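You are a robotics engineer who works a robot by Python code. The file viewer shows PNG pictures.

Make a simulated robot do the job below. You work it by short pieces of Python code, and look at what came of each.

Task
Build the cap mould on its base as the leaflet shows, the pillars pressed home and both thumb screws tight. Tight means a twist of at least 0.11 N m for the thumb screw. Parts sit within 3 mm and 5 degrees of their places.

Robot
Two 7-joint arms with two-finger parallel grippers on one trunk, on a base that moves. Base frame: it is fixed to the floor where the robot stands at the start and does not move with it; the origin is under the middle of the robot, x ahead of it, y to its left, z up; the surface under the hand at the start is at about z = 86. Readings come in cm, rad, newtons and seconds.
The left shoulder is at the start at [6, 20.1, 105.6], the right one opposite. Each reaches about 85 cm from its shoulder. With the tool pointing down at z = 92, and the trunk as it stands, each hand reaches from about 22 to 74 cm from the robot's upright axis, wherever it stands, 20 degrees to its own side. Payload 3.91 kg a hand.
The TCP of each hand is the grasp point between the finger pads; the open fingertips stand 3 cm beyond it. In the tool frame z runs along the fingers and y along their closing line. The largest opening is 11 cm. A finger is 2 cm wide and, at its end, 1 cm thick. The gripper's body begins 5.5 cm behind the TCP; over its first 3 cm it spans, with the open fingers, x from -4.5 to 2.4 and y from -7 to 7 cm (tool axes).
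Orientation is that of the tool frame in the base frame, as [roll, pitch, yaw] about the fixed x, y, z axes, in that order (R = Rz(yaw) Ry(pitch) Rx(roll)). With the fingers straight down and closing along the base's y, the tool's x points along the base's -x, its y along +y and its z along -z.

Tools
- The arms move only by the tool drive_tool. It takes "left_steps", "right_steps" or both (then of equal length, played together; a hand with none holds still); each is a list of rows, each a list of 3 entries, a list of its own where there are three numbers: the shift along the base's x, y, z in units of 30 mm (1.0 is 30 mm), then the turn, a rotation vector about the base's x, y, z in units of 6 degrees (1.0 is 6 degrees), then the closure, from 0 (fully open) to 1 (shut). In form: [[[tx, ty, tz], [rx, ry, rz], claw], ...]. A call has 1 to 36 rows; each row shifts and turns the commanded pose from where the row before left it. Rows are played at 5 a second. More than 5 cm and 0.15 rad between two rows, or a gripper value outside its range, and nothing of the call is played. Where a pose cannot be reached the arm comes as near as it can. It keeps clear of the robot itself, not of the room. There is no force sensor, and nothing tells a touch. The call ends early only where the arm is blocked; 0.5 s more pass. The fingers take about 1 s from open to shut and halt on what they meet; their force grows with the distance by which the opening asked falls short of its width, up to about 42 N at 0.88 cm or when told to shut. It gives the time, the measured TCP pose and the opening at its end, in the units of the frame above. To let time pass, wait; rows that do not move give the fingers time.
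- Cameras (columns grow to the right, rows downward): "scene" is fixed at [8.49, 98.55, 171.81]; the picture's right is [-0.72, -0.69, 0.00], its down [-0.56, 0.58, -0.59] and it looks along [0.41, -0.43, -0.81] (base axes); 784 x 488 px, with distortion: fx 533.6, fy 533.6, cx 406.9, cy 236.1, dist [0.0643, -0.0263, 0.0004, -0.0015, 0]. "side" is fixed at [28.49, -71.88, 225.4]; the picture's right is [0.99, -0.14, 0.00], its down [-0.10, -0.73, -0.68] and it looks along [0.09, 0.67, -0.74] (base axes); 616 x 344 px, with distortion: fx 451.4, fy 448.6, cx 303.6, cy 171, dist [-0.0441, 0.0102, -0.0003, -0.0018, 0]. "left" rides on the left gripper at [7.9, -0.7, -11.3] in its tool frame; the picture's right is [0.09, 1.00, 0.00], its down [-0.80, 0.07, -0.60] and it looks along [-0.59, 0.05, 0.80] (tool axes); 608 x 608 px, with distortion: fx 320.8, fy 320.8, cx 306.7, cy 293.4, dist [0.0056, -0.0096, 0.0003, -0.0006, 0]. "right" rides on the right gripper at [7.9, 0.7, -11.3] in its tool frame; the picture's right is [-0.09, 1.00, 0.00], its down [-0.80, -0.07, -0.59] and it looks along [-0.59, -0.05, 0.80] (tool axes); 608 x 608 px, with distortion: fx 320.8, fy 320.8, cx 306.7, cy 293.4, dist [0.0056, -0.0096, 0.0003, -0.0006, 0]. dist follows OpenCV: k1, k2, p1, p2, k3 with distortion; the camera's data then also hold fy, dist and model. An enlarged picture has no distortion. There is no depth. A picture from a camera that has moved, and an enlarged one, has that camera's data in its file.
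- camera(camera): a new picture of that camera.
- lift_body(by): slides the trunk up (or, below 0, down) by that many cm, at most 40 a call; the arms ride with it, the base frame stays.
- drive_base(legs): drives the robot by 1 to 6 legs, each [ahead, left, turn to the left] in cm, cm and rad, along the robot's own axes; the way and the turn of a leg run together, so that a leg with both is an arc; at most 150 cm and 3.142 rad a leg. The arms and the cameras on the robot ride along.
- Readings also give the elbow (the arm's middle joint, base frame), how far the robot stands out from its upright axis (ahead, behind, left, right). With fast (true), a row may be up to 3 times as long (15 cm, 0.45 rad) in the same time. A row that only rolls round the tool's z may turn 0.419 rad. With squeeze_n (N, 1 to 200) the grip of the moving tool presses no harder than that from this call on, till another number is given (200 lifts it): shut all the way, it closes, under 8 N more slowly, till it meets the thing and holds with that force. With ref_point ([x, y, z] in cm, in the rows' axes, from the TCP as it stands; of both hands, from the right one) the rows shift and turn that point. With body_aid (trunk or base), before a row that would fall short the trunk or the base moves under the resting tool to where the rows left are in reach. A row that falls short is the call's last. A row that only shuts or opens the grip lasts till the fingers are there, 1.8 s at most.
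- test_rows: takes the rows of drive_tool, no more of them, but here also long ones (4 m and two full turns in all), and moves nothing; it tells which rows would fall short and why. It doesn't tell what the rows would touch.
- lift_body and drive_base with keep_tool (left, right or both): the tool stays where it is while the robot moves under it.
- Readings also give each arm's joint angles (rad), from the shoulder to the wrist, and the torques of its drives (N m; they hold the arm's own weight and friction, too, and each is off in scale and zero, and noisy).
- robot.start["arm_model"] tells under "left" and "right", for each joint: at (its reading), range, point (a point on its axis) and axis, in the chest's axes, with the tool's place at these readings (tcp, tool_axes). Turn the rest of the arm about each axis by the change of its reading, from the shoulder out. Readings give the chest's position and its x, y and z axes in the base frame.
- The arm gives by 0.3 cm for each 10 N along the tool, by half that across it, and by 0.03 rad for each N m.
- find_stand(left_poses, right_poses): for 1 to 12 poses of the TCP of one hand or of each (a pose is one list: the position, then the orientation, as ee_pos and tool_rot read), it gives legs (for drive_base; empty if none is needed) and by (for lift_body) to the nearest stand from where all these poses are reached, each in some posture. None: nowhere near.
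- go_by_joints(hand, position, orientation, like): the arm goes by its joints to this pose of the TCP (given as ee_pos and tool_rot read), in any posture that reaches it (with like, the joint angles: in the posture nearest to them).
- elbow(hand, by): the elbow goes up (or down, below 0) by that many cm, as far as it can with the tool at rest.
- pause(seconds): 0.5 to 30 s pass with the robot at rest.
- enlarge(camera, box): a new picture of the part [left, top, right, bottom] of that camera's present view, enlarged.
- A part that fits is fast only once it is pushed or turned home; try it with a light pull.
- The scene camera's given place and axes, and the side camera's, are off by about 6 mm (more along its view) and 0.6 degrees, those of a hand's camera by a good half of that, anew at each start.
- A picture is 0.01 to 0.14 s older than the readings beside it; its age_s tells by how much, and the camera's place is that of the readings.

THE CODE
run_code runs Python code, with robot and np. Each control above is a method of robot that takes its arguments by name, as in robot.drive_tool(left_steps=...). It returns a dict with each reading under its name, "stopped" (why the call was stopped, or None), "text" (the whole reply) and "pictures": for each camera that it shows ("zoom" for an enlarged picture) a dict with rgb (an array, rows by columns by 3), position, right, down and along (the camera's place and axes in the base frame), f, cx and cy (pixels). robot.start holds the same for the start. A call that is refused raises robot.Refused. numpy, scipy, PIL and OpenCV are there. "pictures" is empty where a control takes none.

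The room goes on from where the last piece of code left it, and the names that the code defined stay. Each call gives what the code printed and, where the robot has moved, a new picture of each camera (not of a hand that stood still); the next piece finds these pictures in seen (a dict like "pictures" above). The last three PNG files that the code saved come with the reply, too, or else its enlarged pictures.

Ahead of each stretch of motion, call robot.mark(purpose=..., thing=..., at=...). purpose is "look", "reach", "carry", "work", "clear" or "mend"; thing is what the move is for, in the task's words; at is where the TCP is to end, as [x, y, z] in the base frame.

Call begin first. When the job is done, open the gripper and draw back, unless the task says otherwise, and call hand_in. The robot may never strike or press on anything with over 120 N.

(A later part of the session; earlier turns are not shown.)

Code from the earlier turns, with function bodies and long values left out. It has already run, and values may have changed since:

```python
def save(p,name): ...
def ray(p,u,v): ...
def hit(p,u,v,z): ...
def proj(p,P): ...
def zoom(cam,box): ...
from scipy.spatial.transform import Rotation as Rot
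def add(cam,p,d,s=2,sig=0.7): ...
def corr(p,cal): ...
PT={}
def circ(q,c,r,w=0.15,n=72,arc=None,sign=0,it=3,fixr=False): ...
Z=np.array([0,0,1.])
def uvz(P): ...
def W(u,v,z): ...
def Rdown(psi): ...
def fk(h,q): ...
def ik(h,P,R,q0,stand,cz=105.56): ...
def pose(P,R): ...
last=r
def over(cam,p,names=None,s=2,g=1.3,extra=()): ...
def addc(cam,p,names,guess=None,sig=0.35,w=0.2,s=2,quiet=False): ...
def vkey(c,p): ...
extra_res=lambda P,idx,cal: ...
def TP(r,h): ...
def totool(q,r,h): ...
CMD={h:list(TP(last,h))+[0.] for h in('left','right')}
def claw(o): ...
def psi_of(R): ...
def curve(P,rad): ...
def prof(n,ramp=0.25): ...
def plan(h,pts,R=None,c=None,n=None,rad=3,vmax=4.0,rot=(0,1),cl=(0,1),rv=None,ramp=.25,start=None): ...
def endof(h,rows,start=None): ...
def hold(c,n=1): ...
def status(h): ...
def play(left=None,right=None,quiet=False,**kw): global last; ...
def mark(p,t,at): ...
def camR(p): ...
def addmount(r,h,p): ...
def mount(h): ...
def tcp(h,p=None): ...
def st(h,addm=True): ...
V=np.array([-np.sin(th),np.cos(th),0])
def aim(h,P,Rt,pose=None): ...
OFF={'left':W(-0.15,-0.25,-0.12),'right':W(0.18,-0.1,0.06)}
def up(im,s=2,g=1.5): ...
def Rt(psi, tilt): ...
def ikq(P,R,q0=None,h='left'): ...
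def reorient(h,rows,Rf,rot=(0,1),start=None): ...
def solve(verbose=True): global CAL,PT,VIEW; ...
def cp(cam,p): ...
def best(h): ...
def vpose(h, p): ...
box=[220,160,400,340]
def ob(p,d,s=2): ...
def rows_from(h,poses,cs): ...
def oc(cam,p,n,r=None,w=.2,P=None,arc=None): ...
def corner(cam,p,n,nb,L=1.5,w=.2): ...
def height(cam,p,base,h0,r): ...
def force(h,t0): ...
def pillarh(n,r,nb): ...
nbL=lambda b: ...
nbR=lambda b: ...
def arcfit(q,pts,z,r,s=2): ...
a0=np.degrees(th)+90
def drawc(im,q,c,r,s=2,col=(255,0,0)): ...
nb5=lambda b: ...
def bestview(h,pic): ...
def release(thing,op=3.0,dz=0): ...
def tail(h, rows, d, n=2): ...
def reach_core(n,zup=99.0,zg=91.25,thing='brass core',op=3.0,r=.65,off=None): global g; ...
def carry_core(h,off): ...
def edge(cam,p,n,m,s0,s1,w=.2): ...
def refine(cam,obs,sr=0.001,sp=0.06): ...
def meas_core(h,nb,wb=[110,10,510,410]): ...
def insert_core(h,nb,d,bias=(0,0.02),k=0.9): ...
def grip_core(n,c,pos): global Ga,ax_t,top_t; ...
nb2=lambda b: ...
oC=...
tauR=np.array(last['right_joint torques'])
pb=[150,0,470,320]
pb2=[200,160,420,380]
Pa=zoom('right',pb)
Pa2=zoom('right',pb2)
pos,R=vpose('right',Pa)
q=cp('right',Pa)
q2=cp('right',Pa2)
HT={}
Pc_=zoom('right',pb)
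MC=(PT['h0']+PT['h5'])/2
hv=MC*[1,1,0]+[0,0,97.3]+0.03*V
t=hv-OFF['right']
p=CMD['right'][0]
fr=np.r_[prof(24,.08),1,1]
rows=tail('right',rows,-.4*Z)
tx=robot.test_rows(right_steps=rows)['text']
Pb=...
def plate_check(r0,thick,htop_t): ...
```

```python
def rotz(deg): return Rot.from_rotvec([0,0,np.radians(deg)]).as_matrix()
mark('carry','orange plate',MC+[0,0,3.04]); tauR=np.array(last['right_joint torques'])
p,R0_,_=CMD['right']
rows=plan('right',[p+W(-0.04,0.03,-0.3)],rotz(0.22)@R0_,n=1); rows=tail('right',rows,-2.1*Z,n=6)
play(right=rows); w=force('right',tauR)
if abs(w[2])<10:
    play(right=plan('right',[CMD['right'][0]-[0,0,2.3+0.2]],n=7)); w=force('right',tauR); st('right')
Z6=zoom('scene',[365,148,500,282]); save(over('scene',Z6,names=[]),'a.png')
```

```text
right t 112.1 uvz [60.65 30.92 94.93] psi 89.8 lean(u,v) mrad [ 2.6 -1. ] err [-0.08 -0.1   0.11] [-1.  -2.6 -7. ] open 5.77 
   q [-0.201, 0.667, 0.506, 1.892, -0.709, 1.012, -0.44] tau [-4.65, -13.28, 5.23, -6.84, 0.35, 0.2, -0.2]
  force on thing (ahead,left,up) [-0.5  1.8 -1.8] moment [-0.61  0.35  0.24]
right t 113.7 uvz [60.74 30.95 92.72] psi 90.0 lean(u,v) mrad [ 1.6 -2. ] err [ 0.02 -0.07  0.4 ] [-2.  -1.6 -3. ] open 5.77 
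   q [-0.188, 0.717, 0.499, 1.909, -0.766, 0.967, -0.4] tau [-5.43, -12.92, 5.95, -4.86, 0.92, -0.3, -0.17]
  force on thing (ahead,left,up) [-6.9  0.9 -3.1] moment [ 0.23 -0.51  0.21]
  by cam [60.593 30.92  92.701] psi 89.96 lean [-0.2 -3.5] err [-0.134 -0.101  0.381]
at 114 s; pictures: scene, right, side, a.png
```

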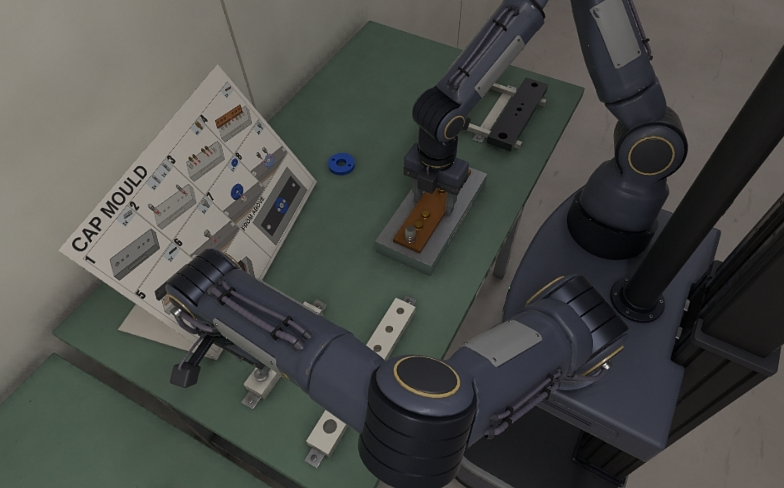

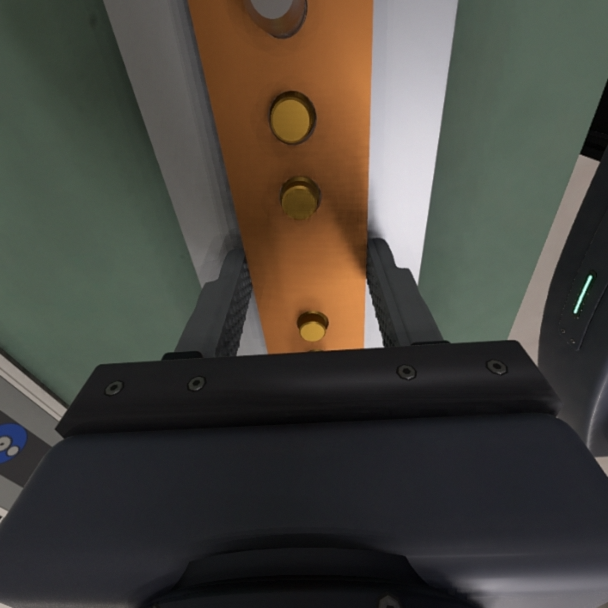

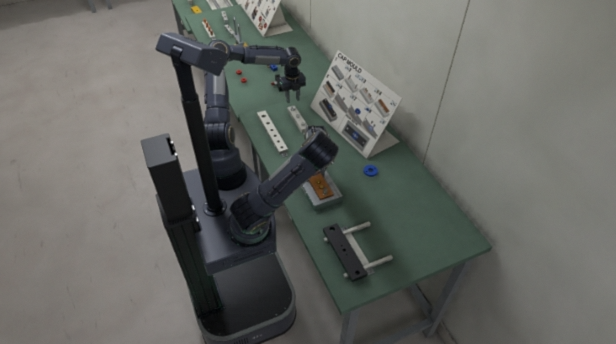

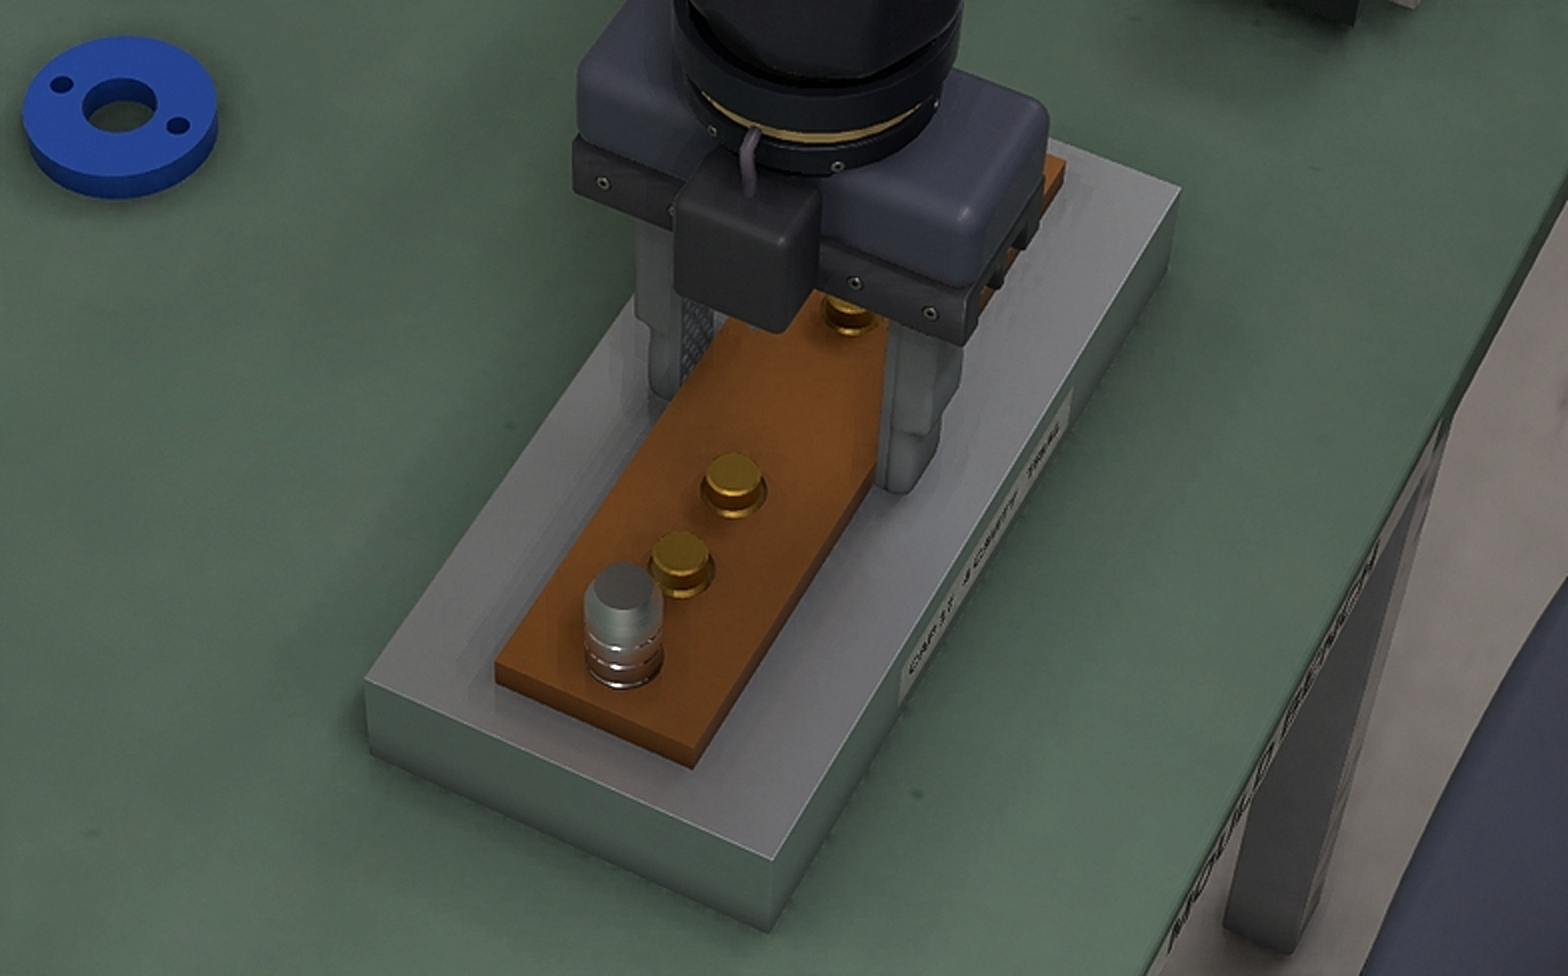

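```python
mark('clear','orange plate',best('right')[0]); p=CMD['right'][0]
play(right=plan('right',[p+[0,0,.2]],n=1)+hold(claw(8.0)),quiet=True)
kC=(PT['k0']+PT['k5'])/2; g=kC*[1,1,0]+[0,0,90.9]; OFF['right']=W(-0.05,-0.12,0.1); t=g-OFF['right']; p=CMD['right'][0]
mark('reach','black plate',g)
play(right=tail('right',plan('right',[p*[1,1,0]+[0,0,98],t*[1,1,0]+[0,0,98],t+[0,0,.5]],rotz(0.2)@Rdown(90),rad=[(3,5),(6,4)]),-.5*Z)); st('right'); print(uvz(g))
Z6=zoom('scene',[365,148,500,282]); save(over('scene',Z6,names=[]),'a.png')
q=cp('scene',Z6)
Pb=zoom('right',[100,0,500,400]); bestview('right',Pb); save(over('right',Pb,g=2),'b.png')
```

```text
right t 119.1 uvz [56.14 -4.03 90.85] psi 90.1 lean(u,v) mrad [0.6 3. ] err [-0.18  0.01  0.05] [ 3.  -0.6 -1.6] open 7.97 
   q [0.661, 0.253, 0.244, 2.096, -0.579, 0.737, -1.588] tau [-2.07, -10.28, 2.25, -4.73, 0.01, -0.28, 0.11]
  by cam [56.166 -4.002 90.946] psi 90.02 lean [-2.3  0.3] err [-0.153  0.032  0.146]
[56.269 -4.154 90.9  ]
at 119 s; pictures: scene, right, side, a.png, b.png
```

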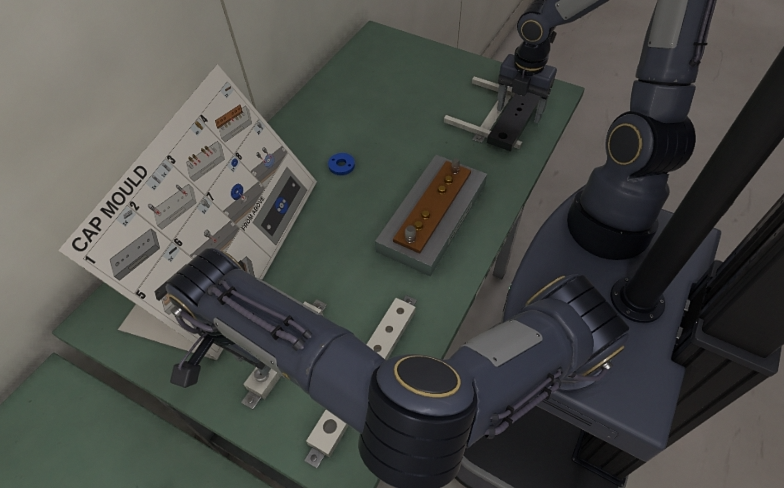

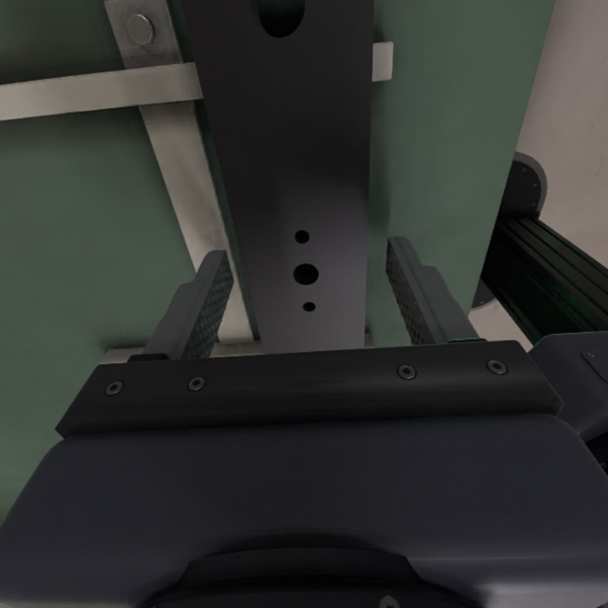

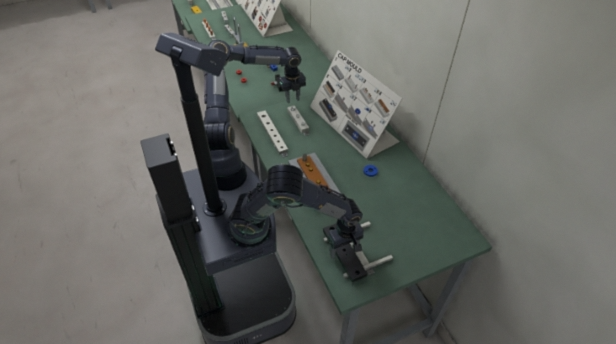

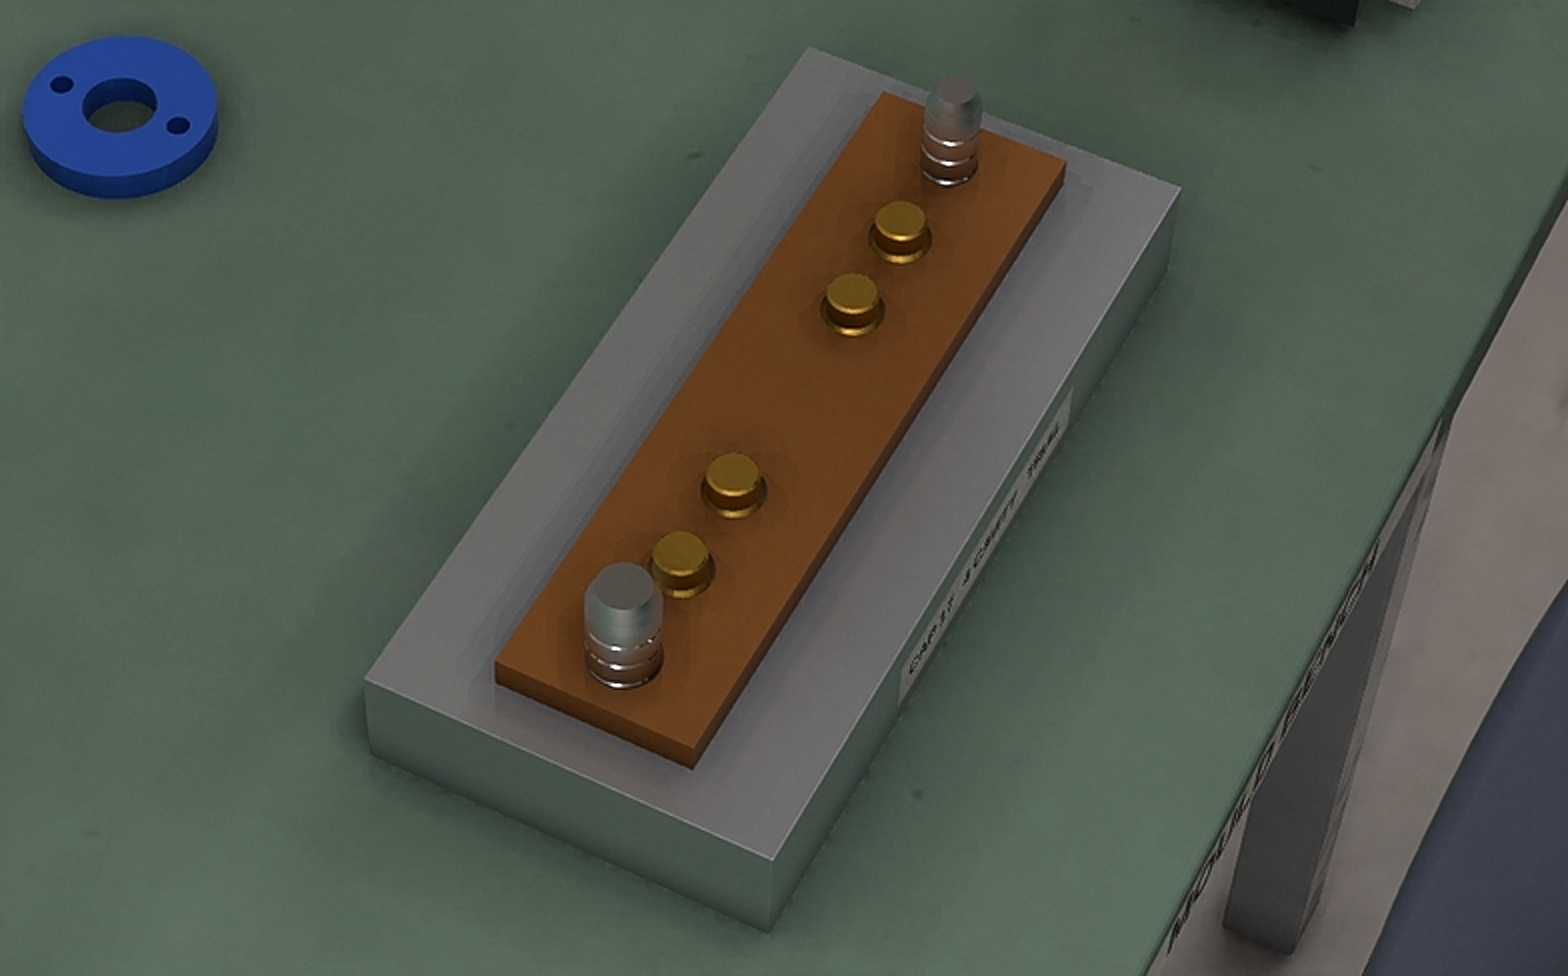

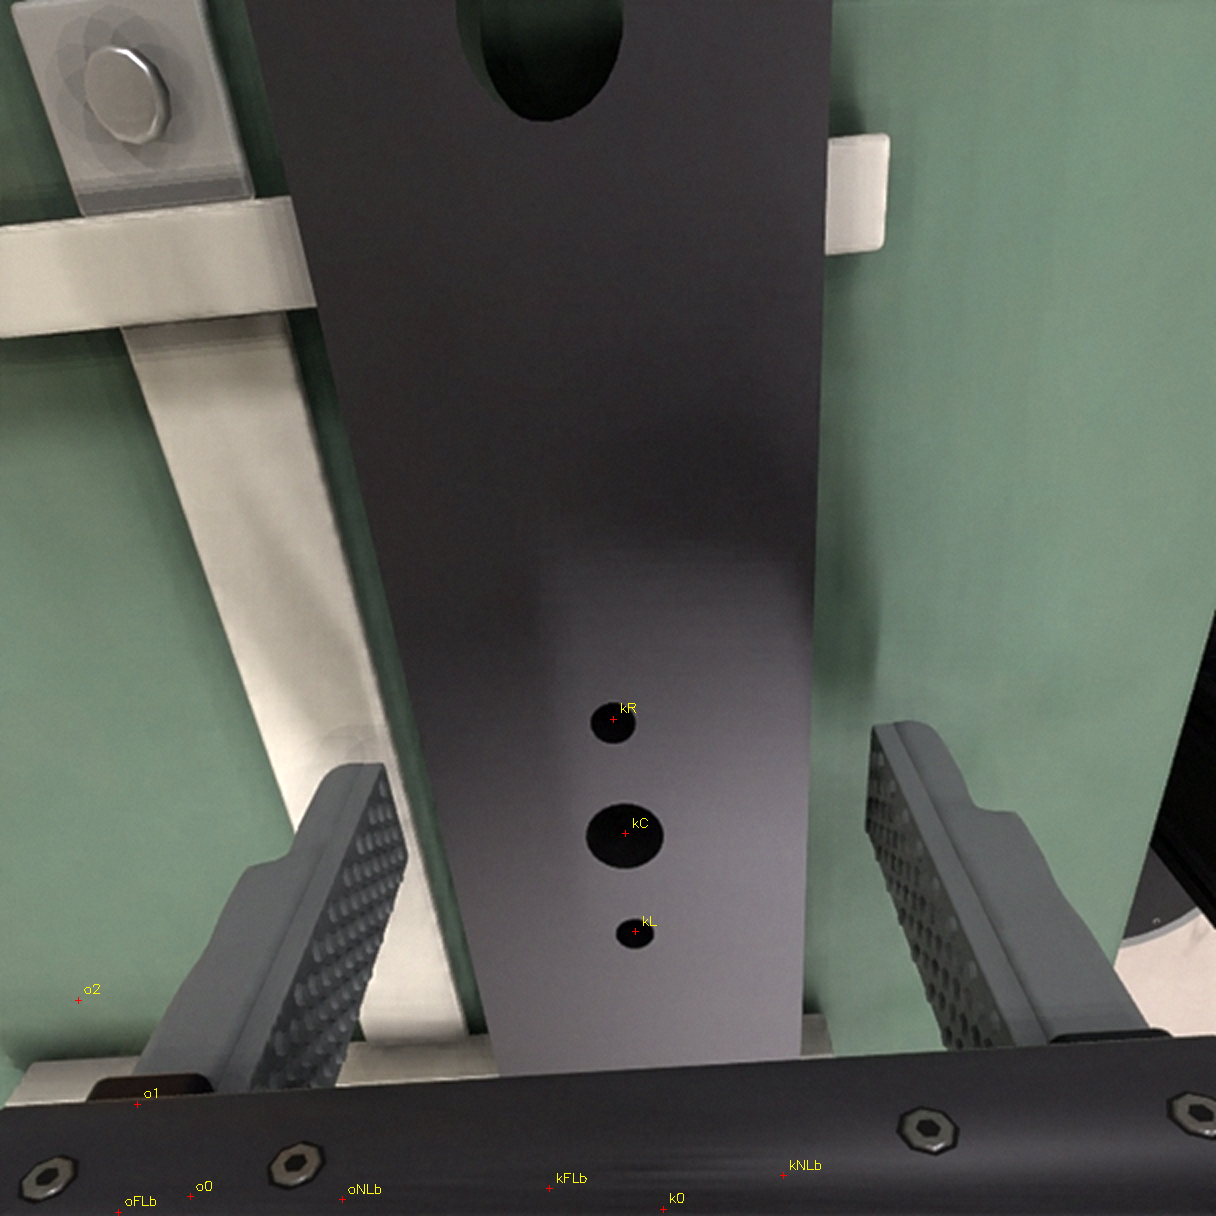

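```python
q=cp('scene',Z6)
for u,v in ((495,662),(693,747),(1066,161),(884,92)): print(uvz(hit(q,u/2-.25,v/2-.25,MC[2]+1.0)-MC))
kob=lambda b:oc('right',b,'kC')+oc('right',b,'kL')+oc('right',b,'kR')+edge('right',b,'kFR','kFL',3,9)+edge('right',b,'kNR','kNL',3,9)+oc('right',b,'k5',arc=(a0-60,a0+60))
refine('right',kob(Pb)); pos,R=vpose('right',Pb); d=kC-pos+R@np.array([0,0.07,0]); d[2]=0; print(uvz(d))
p=CMD['right'][0]; mark('reach','black plate',g)
play(right=plan('right',[p+d],c=claw(6.8),n=2)+hold(1.0)); st('right'); tauR=np.array(last['right_joint torques'])
Pb=zoom('right',[100,0,500,400]); bestview('right',Pb); refine('right',kob(Pb)); pos,R=vpose('right',Pb); kt=R.T@(kC-pos); print('centre in tool',kt)
p=CMD['right'][0]
if last['right_opening']>5.4:
    hv=MC*[1,1,0]+[0,0,93.6+0.6+2.0+kt[2]]-Rdown(90)@(kt*[1,1,0]); t=hv-W(-0.07,-0.1,0.1)
    mark('carry','black plate',hv)
    play(right=tail('right',plan('right',[p*[1,1,0]+[0,0,99.5],t*[1,1,0]+[0,0,99.5],t+[0,0,.4]],rotz(0.25)@Rdown(90),rad=[(5,5),(5,1.5)],vmax=3.2),-.4*Z)); st('right'); force('right',tauR)
    Pc_=zoom('right',[100,0,500,400]); save(np.hstack([up(Pb['rgb'],1.2,2),up(Pc_['rgb'],1.2,2)]),'c.png')
    d5,d0=plate_check(1.03,2.0,kt)
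```

```text
[ 2.845 11.535  1.   ]
[-2.888 11.481  1.   ]
[ -2.934 -11.465   1.   ]
[  2.809 -11.456   1.   ]
view [ 0.012 -0.094 -0.162] [-0.   0.5 -0.3] res [ 0.3  1.   0.2  0.6  0.   1.7  5.   3.4 -1.2 -1.4 -1.7 -1.6]
[0.067 0.017 0.   ]
right t 121.4 uvz [56.14 -4.08 90.89] psi 90.0 lean(u,v) mrad [-5.6  3. ] err [-0.25 -0.06  0.09] [ 3.   5.6 -2.6] open 5.76 
   q [0.658, 0.257, 0.244, 2.091, -0.579, 0.744, -1.587] tau [-1.45, -10.9, 2.6, -5.14, -0.11, -0.75, 0.07]
  by cam [56.1   -4.17  91.008] psi 90.08 lean [-7.3  2.6] err [-0.286 -0.153  0.208]
view [-0.118 -0.014 -0.042] [-0.2 -0.  -0.2] res [-0.3  1.   0.1  0.3 -0.3  2.2  5.  11.7 -0.6 -1.3 -2.4 -1.2]
centre in tool [-0.055 -0.067  1.654]
right t 125.7 uvz [60.69 30.7  97.85] psi 90.0 lean(u,v) mrad [ 0.6 -1. ] err [-0.08 -0.21  0.1 ] [-1.  -0.6 -3.5] open 5.76 
   q [-0.152, 0.627, 0.599, 1.861, -0.688, 1.107, -0.456] tau [-5.84, -16.71, 6.72, -10.07, 0.03, -0.21, 0.13]
  by cam [60.713 30.764 97.854] psi 90.06 lean [-0.4  1.5] err [-0.058 -0.142  0.101]
  force on thing (ahead,left,up) [ 0.8  6.4 22.2] moment [-1.72  0.51 -0.06]
view [-0.021 -0.022 -0.061] [0.3 1.9 0.3] res [ 1.6  1.   1.5  0.8 -2.5  0.1]
tcp [60.703 30.706 97.887] psi 90.11492559666941 centre [-0.001 -0.097  6.682]
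thin hole [ 0.02  -0.152  6.67 ] pred [ 0.024 -0.095  6.67 ] 0.006027918982823954
wide hole (scene) [ 0.027 -0.194  6.694] 1.033038972496581 0.004819880681846134 pred [-0.025 -0.099  6.694]
at 126 s; pictures: scene, right, side, c.png, a.png, b.png
```

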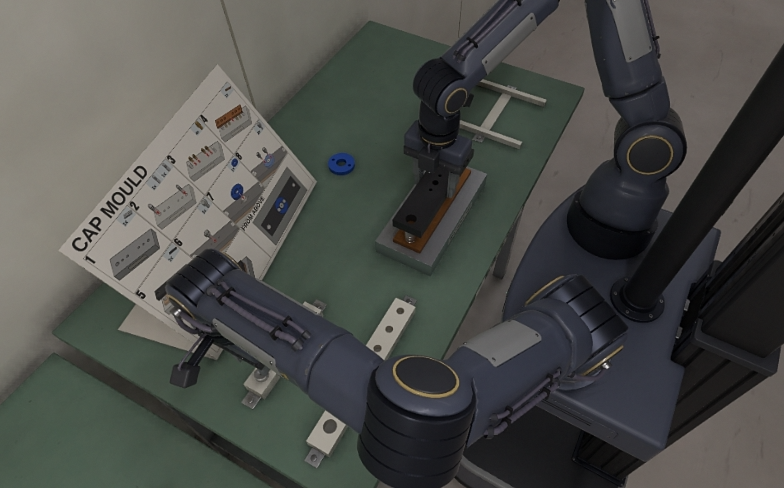

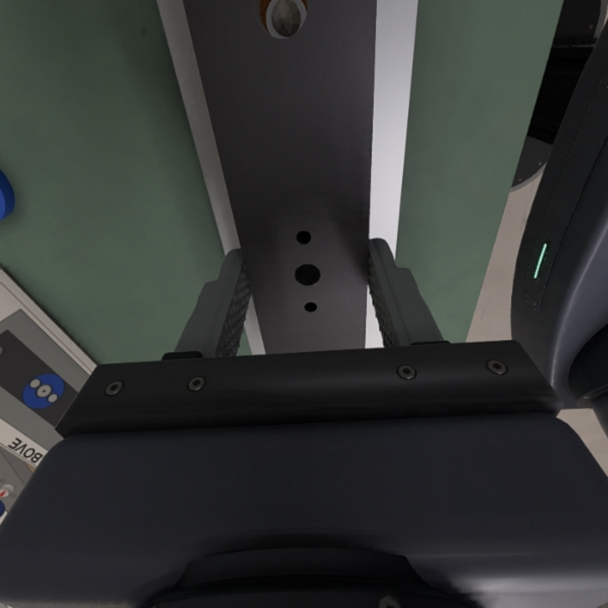

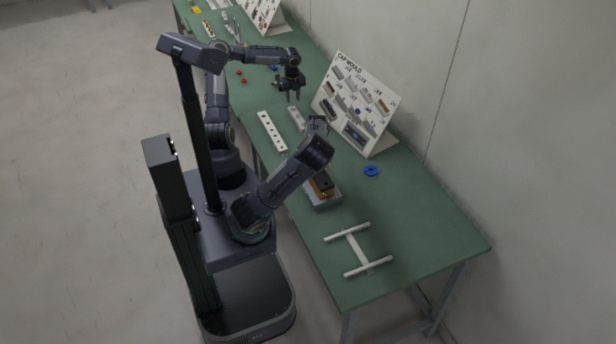

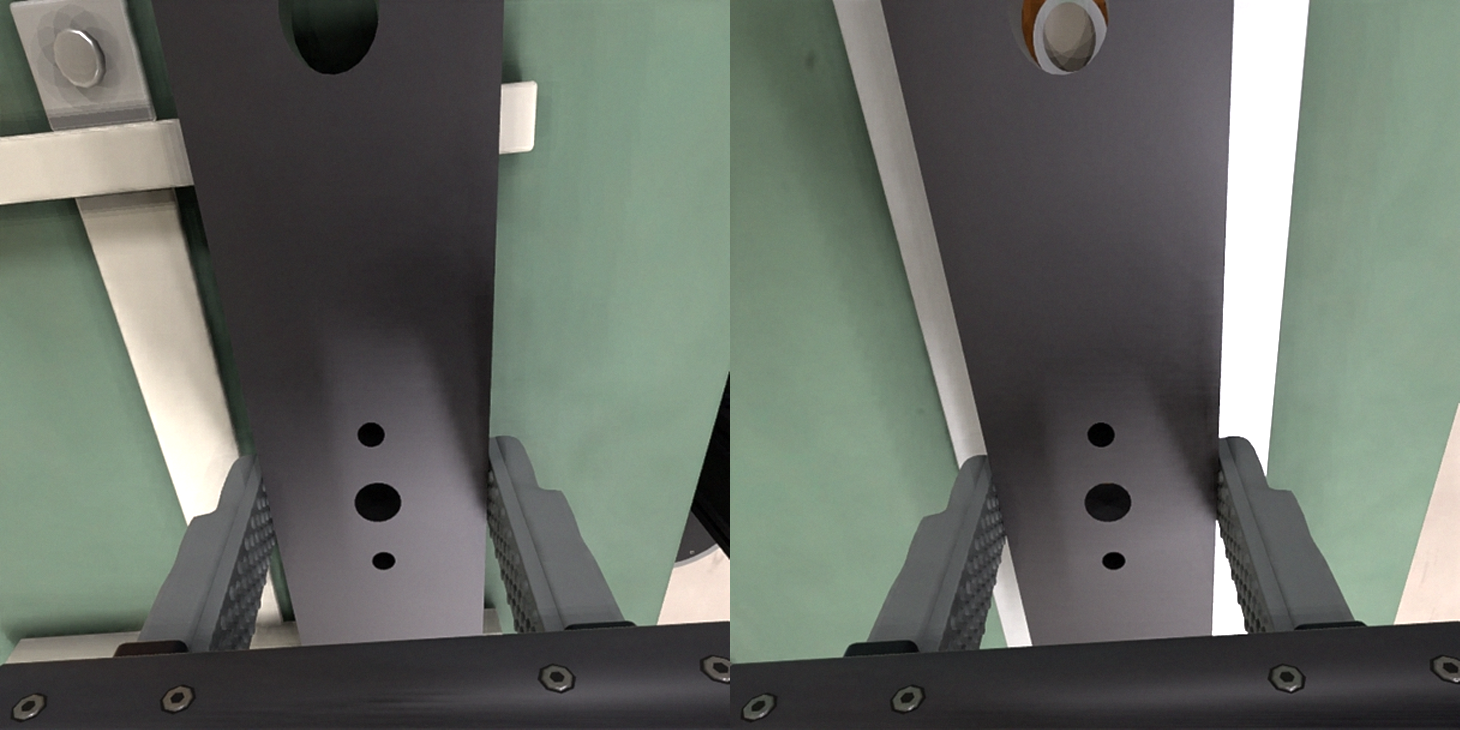

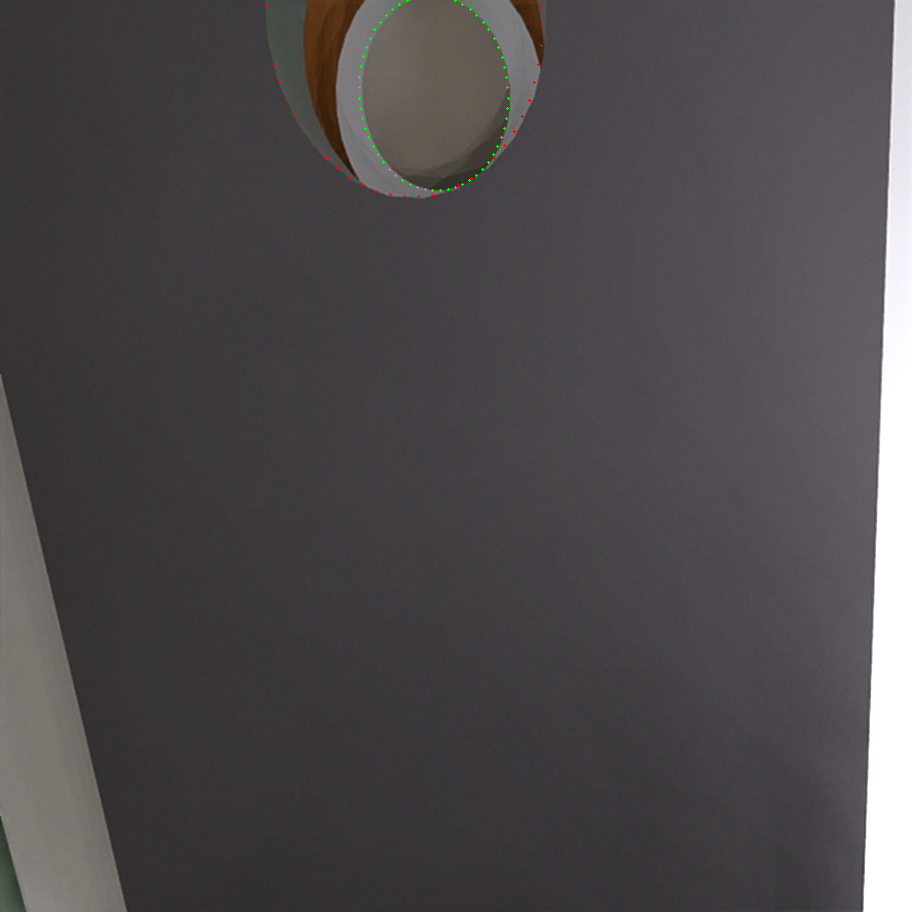

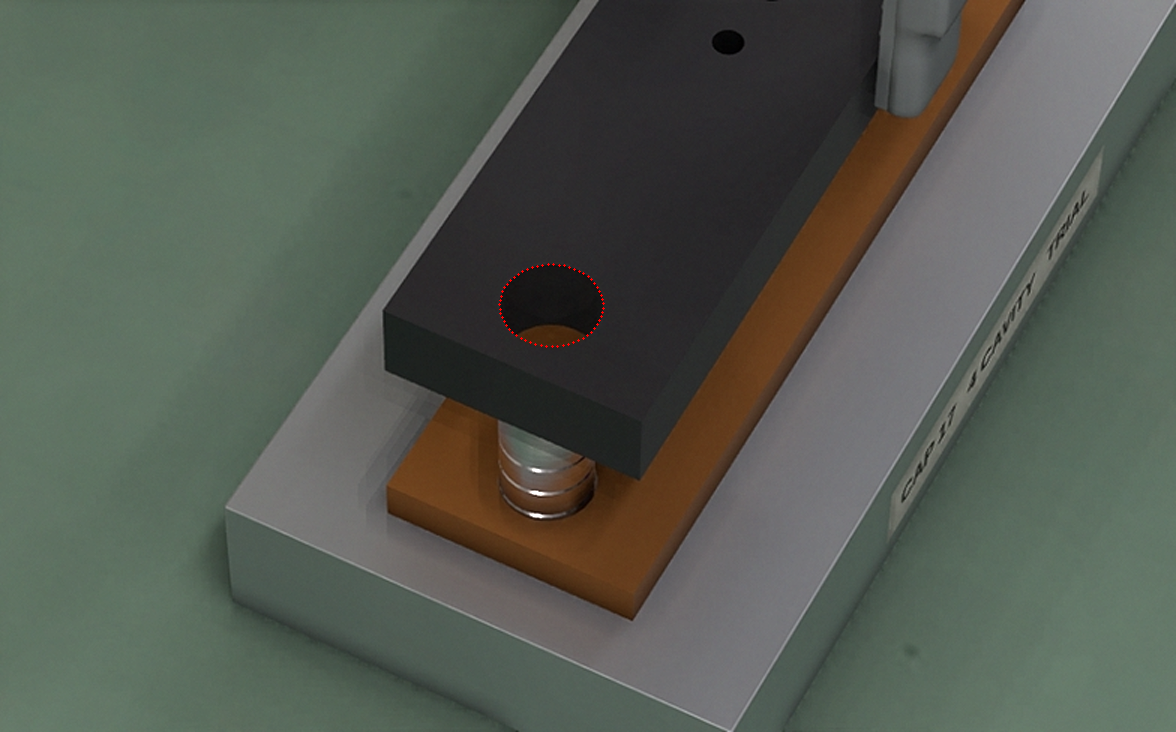

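```python
mark('carry','black plate',MC+[0,0,3+kt[2]]); tauR=np.array(last['right_joint torques'])
p,R0_,_=CMD['right']
rows=plan('right',[p+W(-0.02,0.15,-0.3)],n=2); rows=tail('right',rows,-1.9*Z,n=6)
play(right=rows); w=force('right',tauR)
if abs(w[2])<12:
    play(right=plan('right',[CMD['right'][0]-[0,0,1.5+0.4]],n=6)); w=force('right',tauR); st('right')
Z6=zoom('scene',[365,148,500,282]); save(over('scene',Z6,names=[]),'a.png')
print(circ(cp('scene',Z6),PT['h0']+[0,0,3],1.03,arc=(a0-80,a0+80)),PT['h0'])
```

```text
right t 127.5 uvz [60.68 30.92 95.72] psi 90.0 lean(u,v) mrad [ 0.6 -1. ] err [-0.07 -0.14  0.17] [-1.  -0.6 -3.5] open 5.76 
   q [-0.162, 0.67, 0.569, 1.881, -0.728, 1.051, -0.426] tau [-4.94, -16.48, 7.24, -10.36, 0.13, -0.58, 0.08]
  force on thing (ahead,left,up) [ 1.  -0.6 -0.5] moment [0.55 0.22 0.07]
right t 129.0 uvz [60.72 30.95 94.02] psi 89.9 lean(u,v) mrad [-3.6  2. ] err [-0.03 -0.11  0.37] [ 2.   3.6 -5.5] open 5.76 
   q [-0.161, 0.698, 0.548, 1.895, -0.752, 1.012, -0.412] tau [-4.96, -12.66, 5.19, -7.38, -0.1, -0.7, 0.08]
  force on thing (ahead,left,up) [ -1.4   0.7 -13.4] moment [ 0.28 -0.56  0.06]
  by cam [60.586 30.911 94.081] psi 89.98 lean [-4.9  0.5] err [-0.164 -0.144  0.428]
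(array([47.654, 55.232, 92.553]), np.float64(0.9600677742524929), np.float64(0.025552473961358735)) [47.728 55.395 89.553]
at 129 s; pictures: scene, right, side, a.png
```

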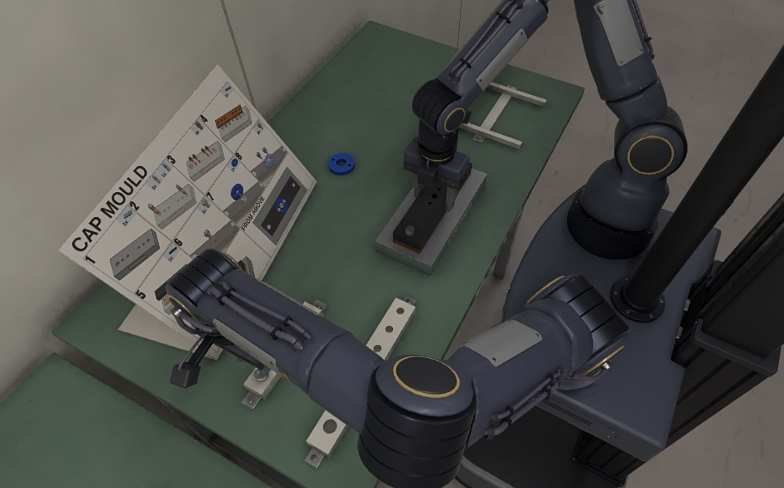

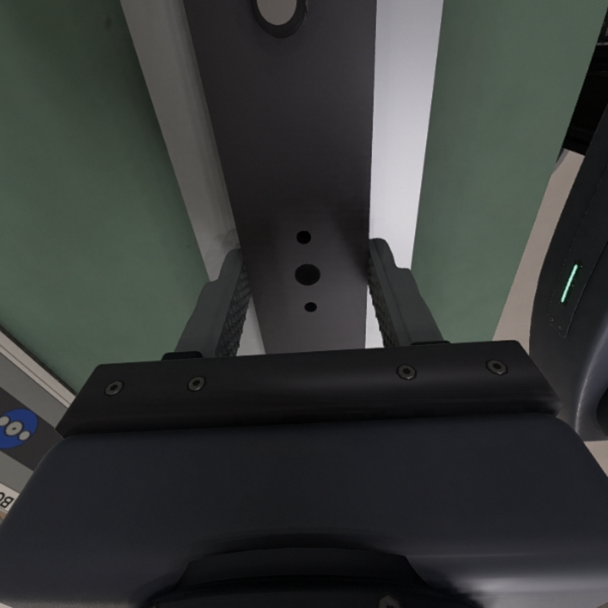

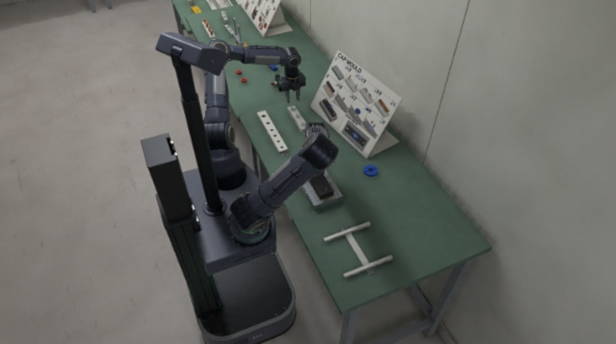

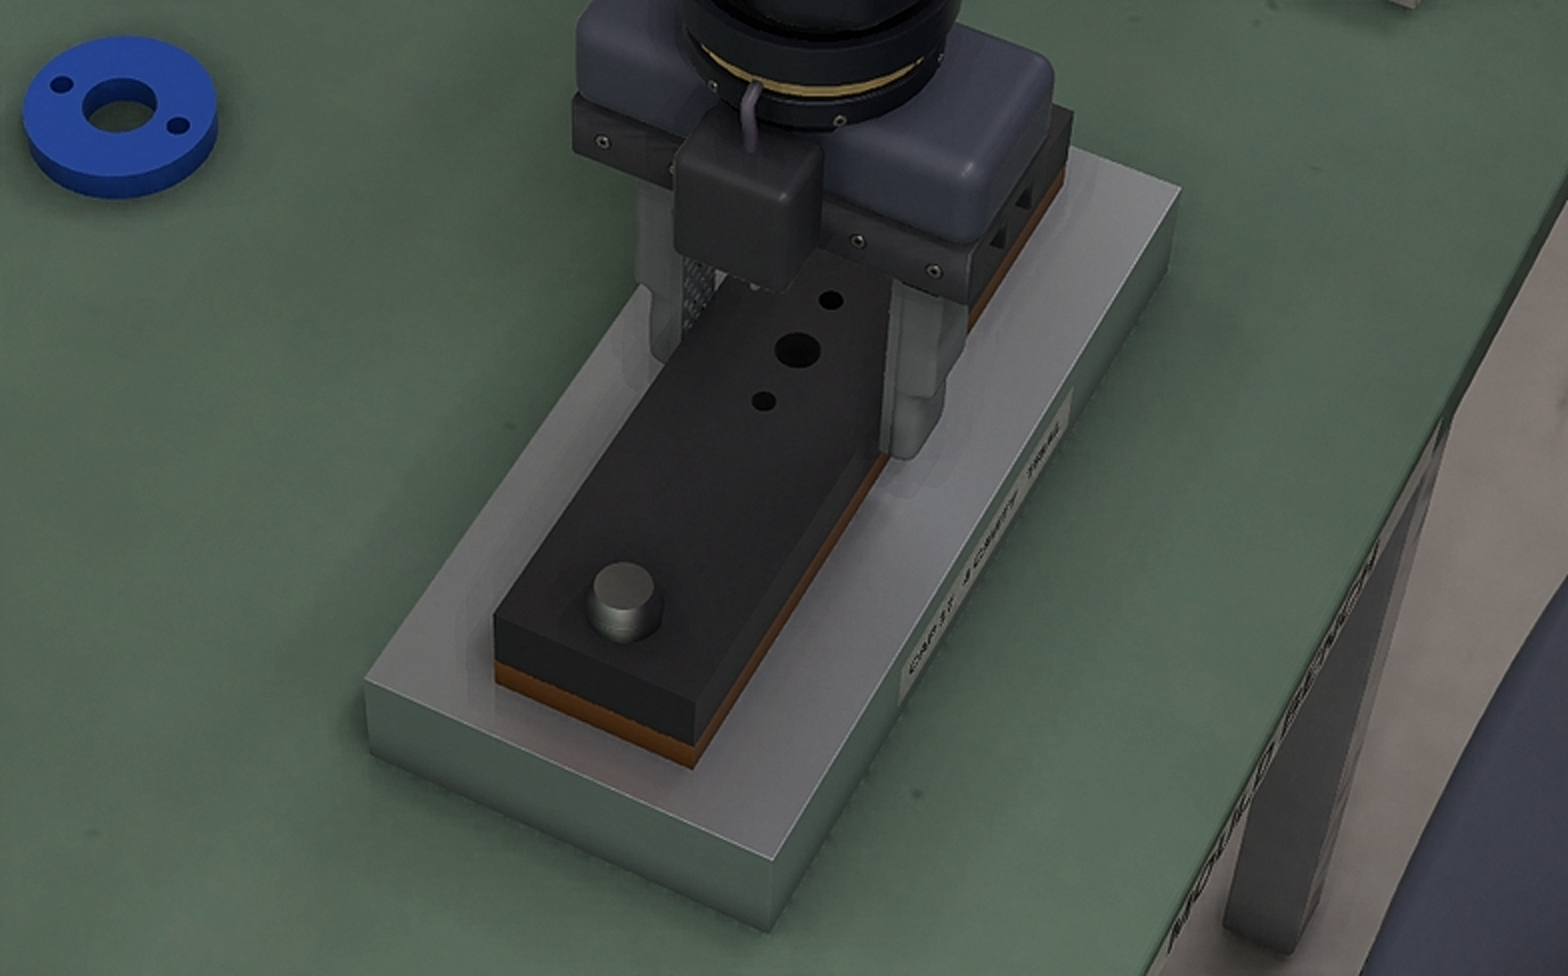

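```python
mark('clear','black plate',best('right')[0]); p=CMD['right'][0]
play(right=hold(claw(8.0)),quiet=True)
zr2=PT['r2NL'][2]; print(zr2)
g=PT['sp']*[1,1,0]+[0,0,zr2+3.2]; t=g-W(-0.17,0,0.02); p=CMD['right'][0]; tr=W(74,6,100)
rr=plan('right',[p*[1,1,0]+[0,0,100],tr],Rdown(45),rad=[(3,6)],rot=(.35,1))
rl=tail('left',plan('left',[t+[0,0,.5]],rotz(.15)@Rdown(-90),n=len(rr)-2),-.5*Z)
mark('reach','sprue bush',g); play(rl,rr); st('left'); print(uvz(g))
a=zoom('left',box); b=zoom('left',[170,110,450,390]); bestview('left',a)
refine('left',corner('left',b,'r2NL',['r2FL','r2NR'],L=.8)+corner('left',b,'r2FL',['r2NL','r2FR'],L=.8))
q=cp('left',a); pos,R=vpose('left',a); c,rr_,e=circ(q,PT['sp']*[1,1,0]+[0,0,zr2+1.0],.98,w=.1); print(uvz(c-pos),rr_,e)
save(drawc(over('left',a),q,c,rr_),'a.png')
Z6=zoom('scene',[365,148,500,282]); q=cp('scene',Z6)
for n,dv,r_ in(('mC',0,.62),('mL',2,.32),('mR',-2,.32)):
    c_,r2,e=circ(q,MC+dv*V+3*Z,r_,w=.12); PT[n]=c_; print(n,uvz(c_-MC),r2,e)
save(over('scene',Z6,names=['mC','mL','mR']),'b.png')
```

```text
88.30367625070208
left t 132.9 uvz [69.85 74.92 91.44] psi -89.8 lean(u,v) mrad [ 3.6 -5. ] err [-0.1   0.05 -0.04] [-5.  -3.6  1.7] open 3.65 
   q [1.075, 0.754, 1.007, 1.541, -1.031, 1.251, -1.389] tau [-3.49, -12.27, 3.65, -2.97, -0.12, -0.1, 0.03]
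right t 132.9 uvz [ 73.9    5.93 100.21] psi 44.8 lean(u,v) mrad [-4.  -1.7] err [-0.1  -0.07  0.21] [-1.7  4.  -2.7] open 7.97 
   q [0.241, 0.541, 0.34, 1.477, -0.56, 1.227, -0.524] tau [-4.34, -13.88, 3.36, -6.27, 0.04, -0.27, 0.07]
  by cam [69.75  74.905 91.365] psi -89.74 lean [ 3.1 -2.7] err [-0.195  0.04  -0.119]
[69.775 74.866 91.504]
view [0.13  0.071 0.06 ] [-0.3  0.4  0. ] res [ 0.6  0.3 -0.3 -0.1]
[-0.093  0.029 -2.058] 0.9752261774951866 0.002708605130638808
mC [-0.018 -0.018  3.   ] 0.6158773854283165 0.009061589995751351
mL [-0.027  1.989  3.   ] 0.3161507007352771 0.012661894885507452
mR [-0.023 -2.026  3.   ] 0.3290568362641278 0.009533703107591579
at 133 s; pictures: scene, right, left, side, a.png, b.png
```

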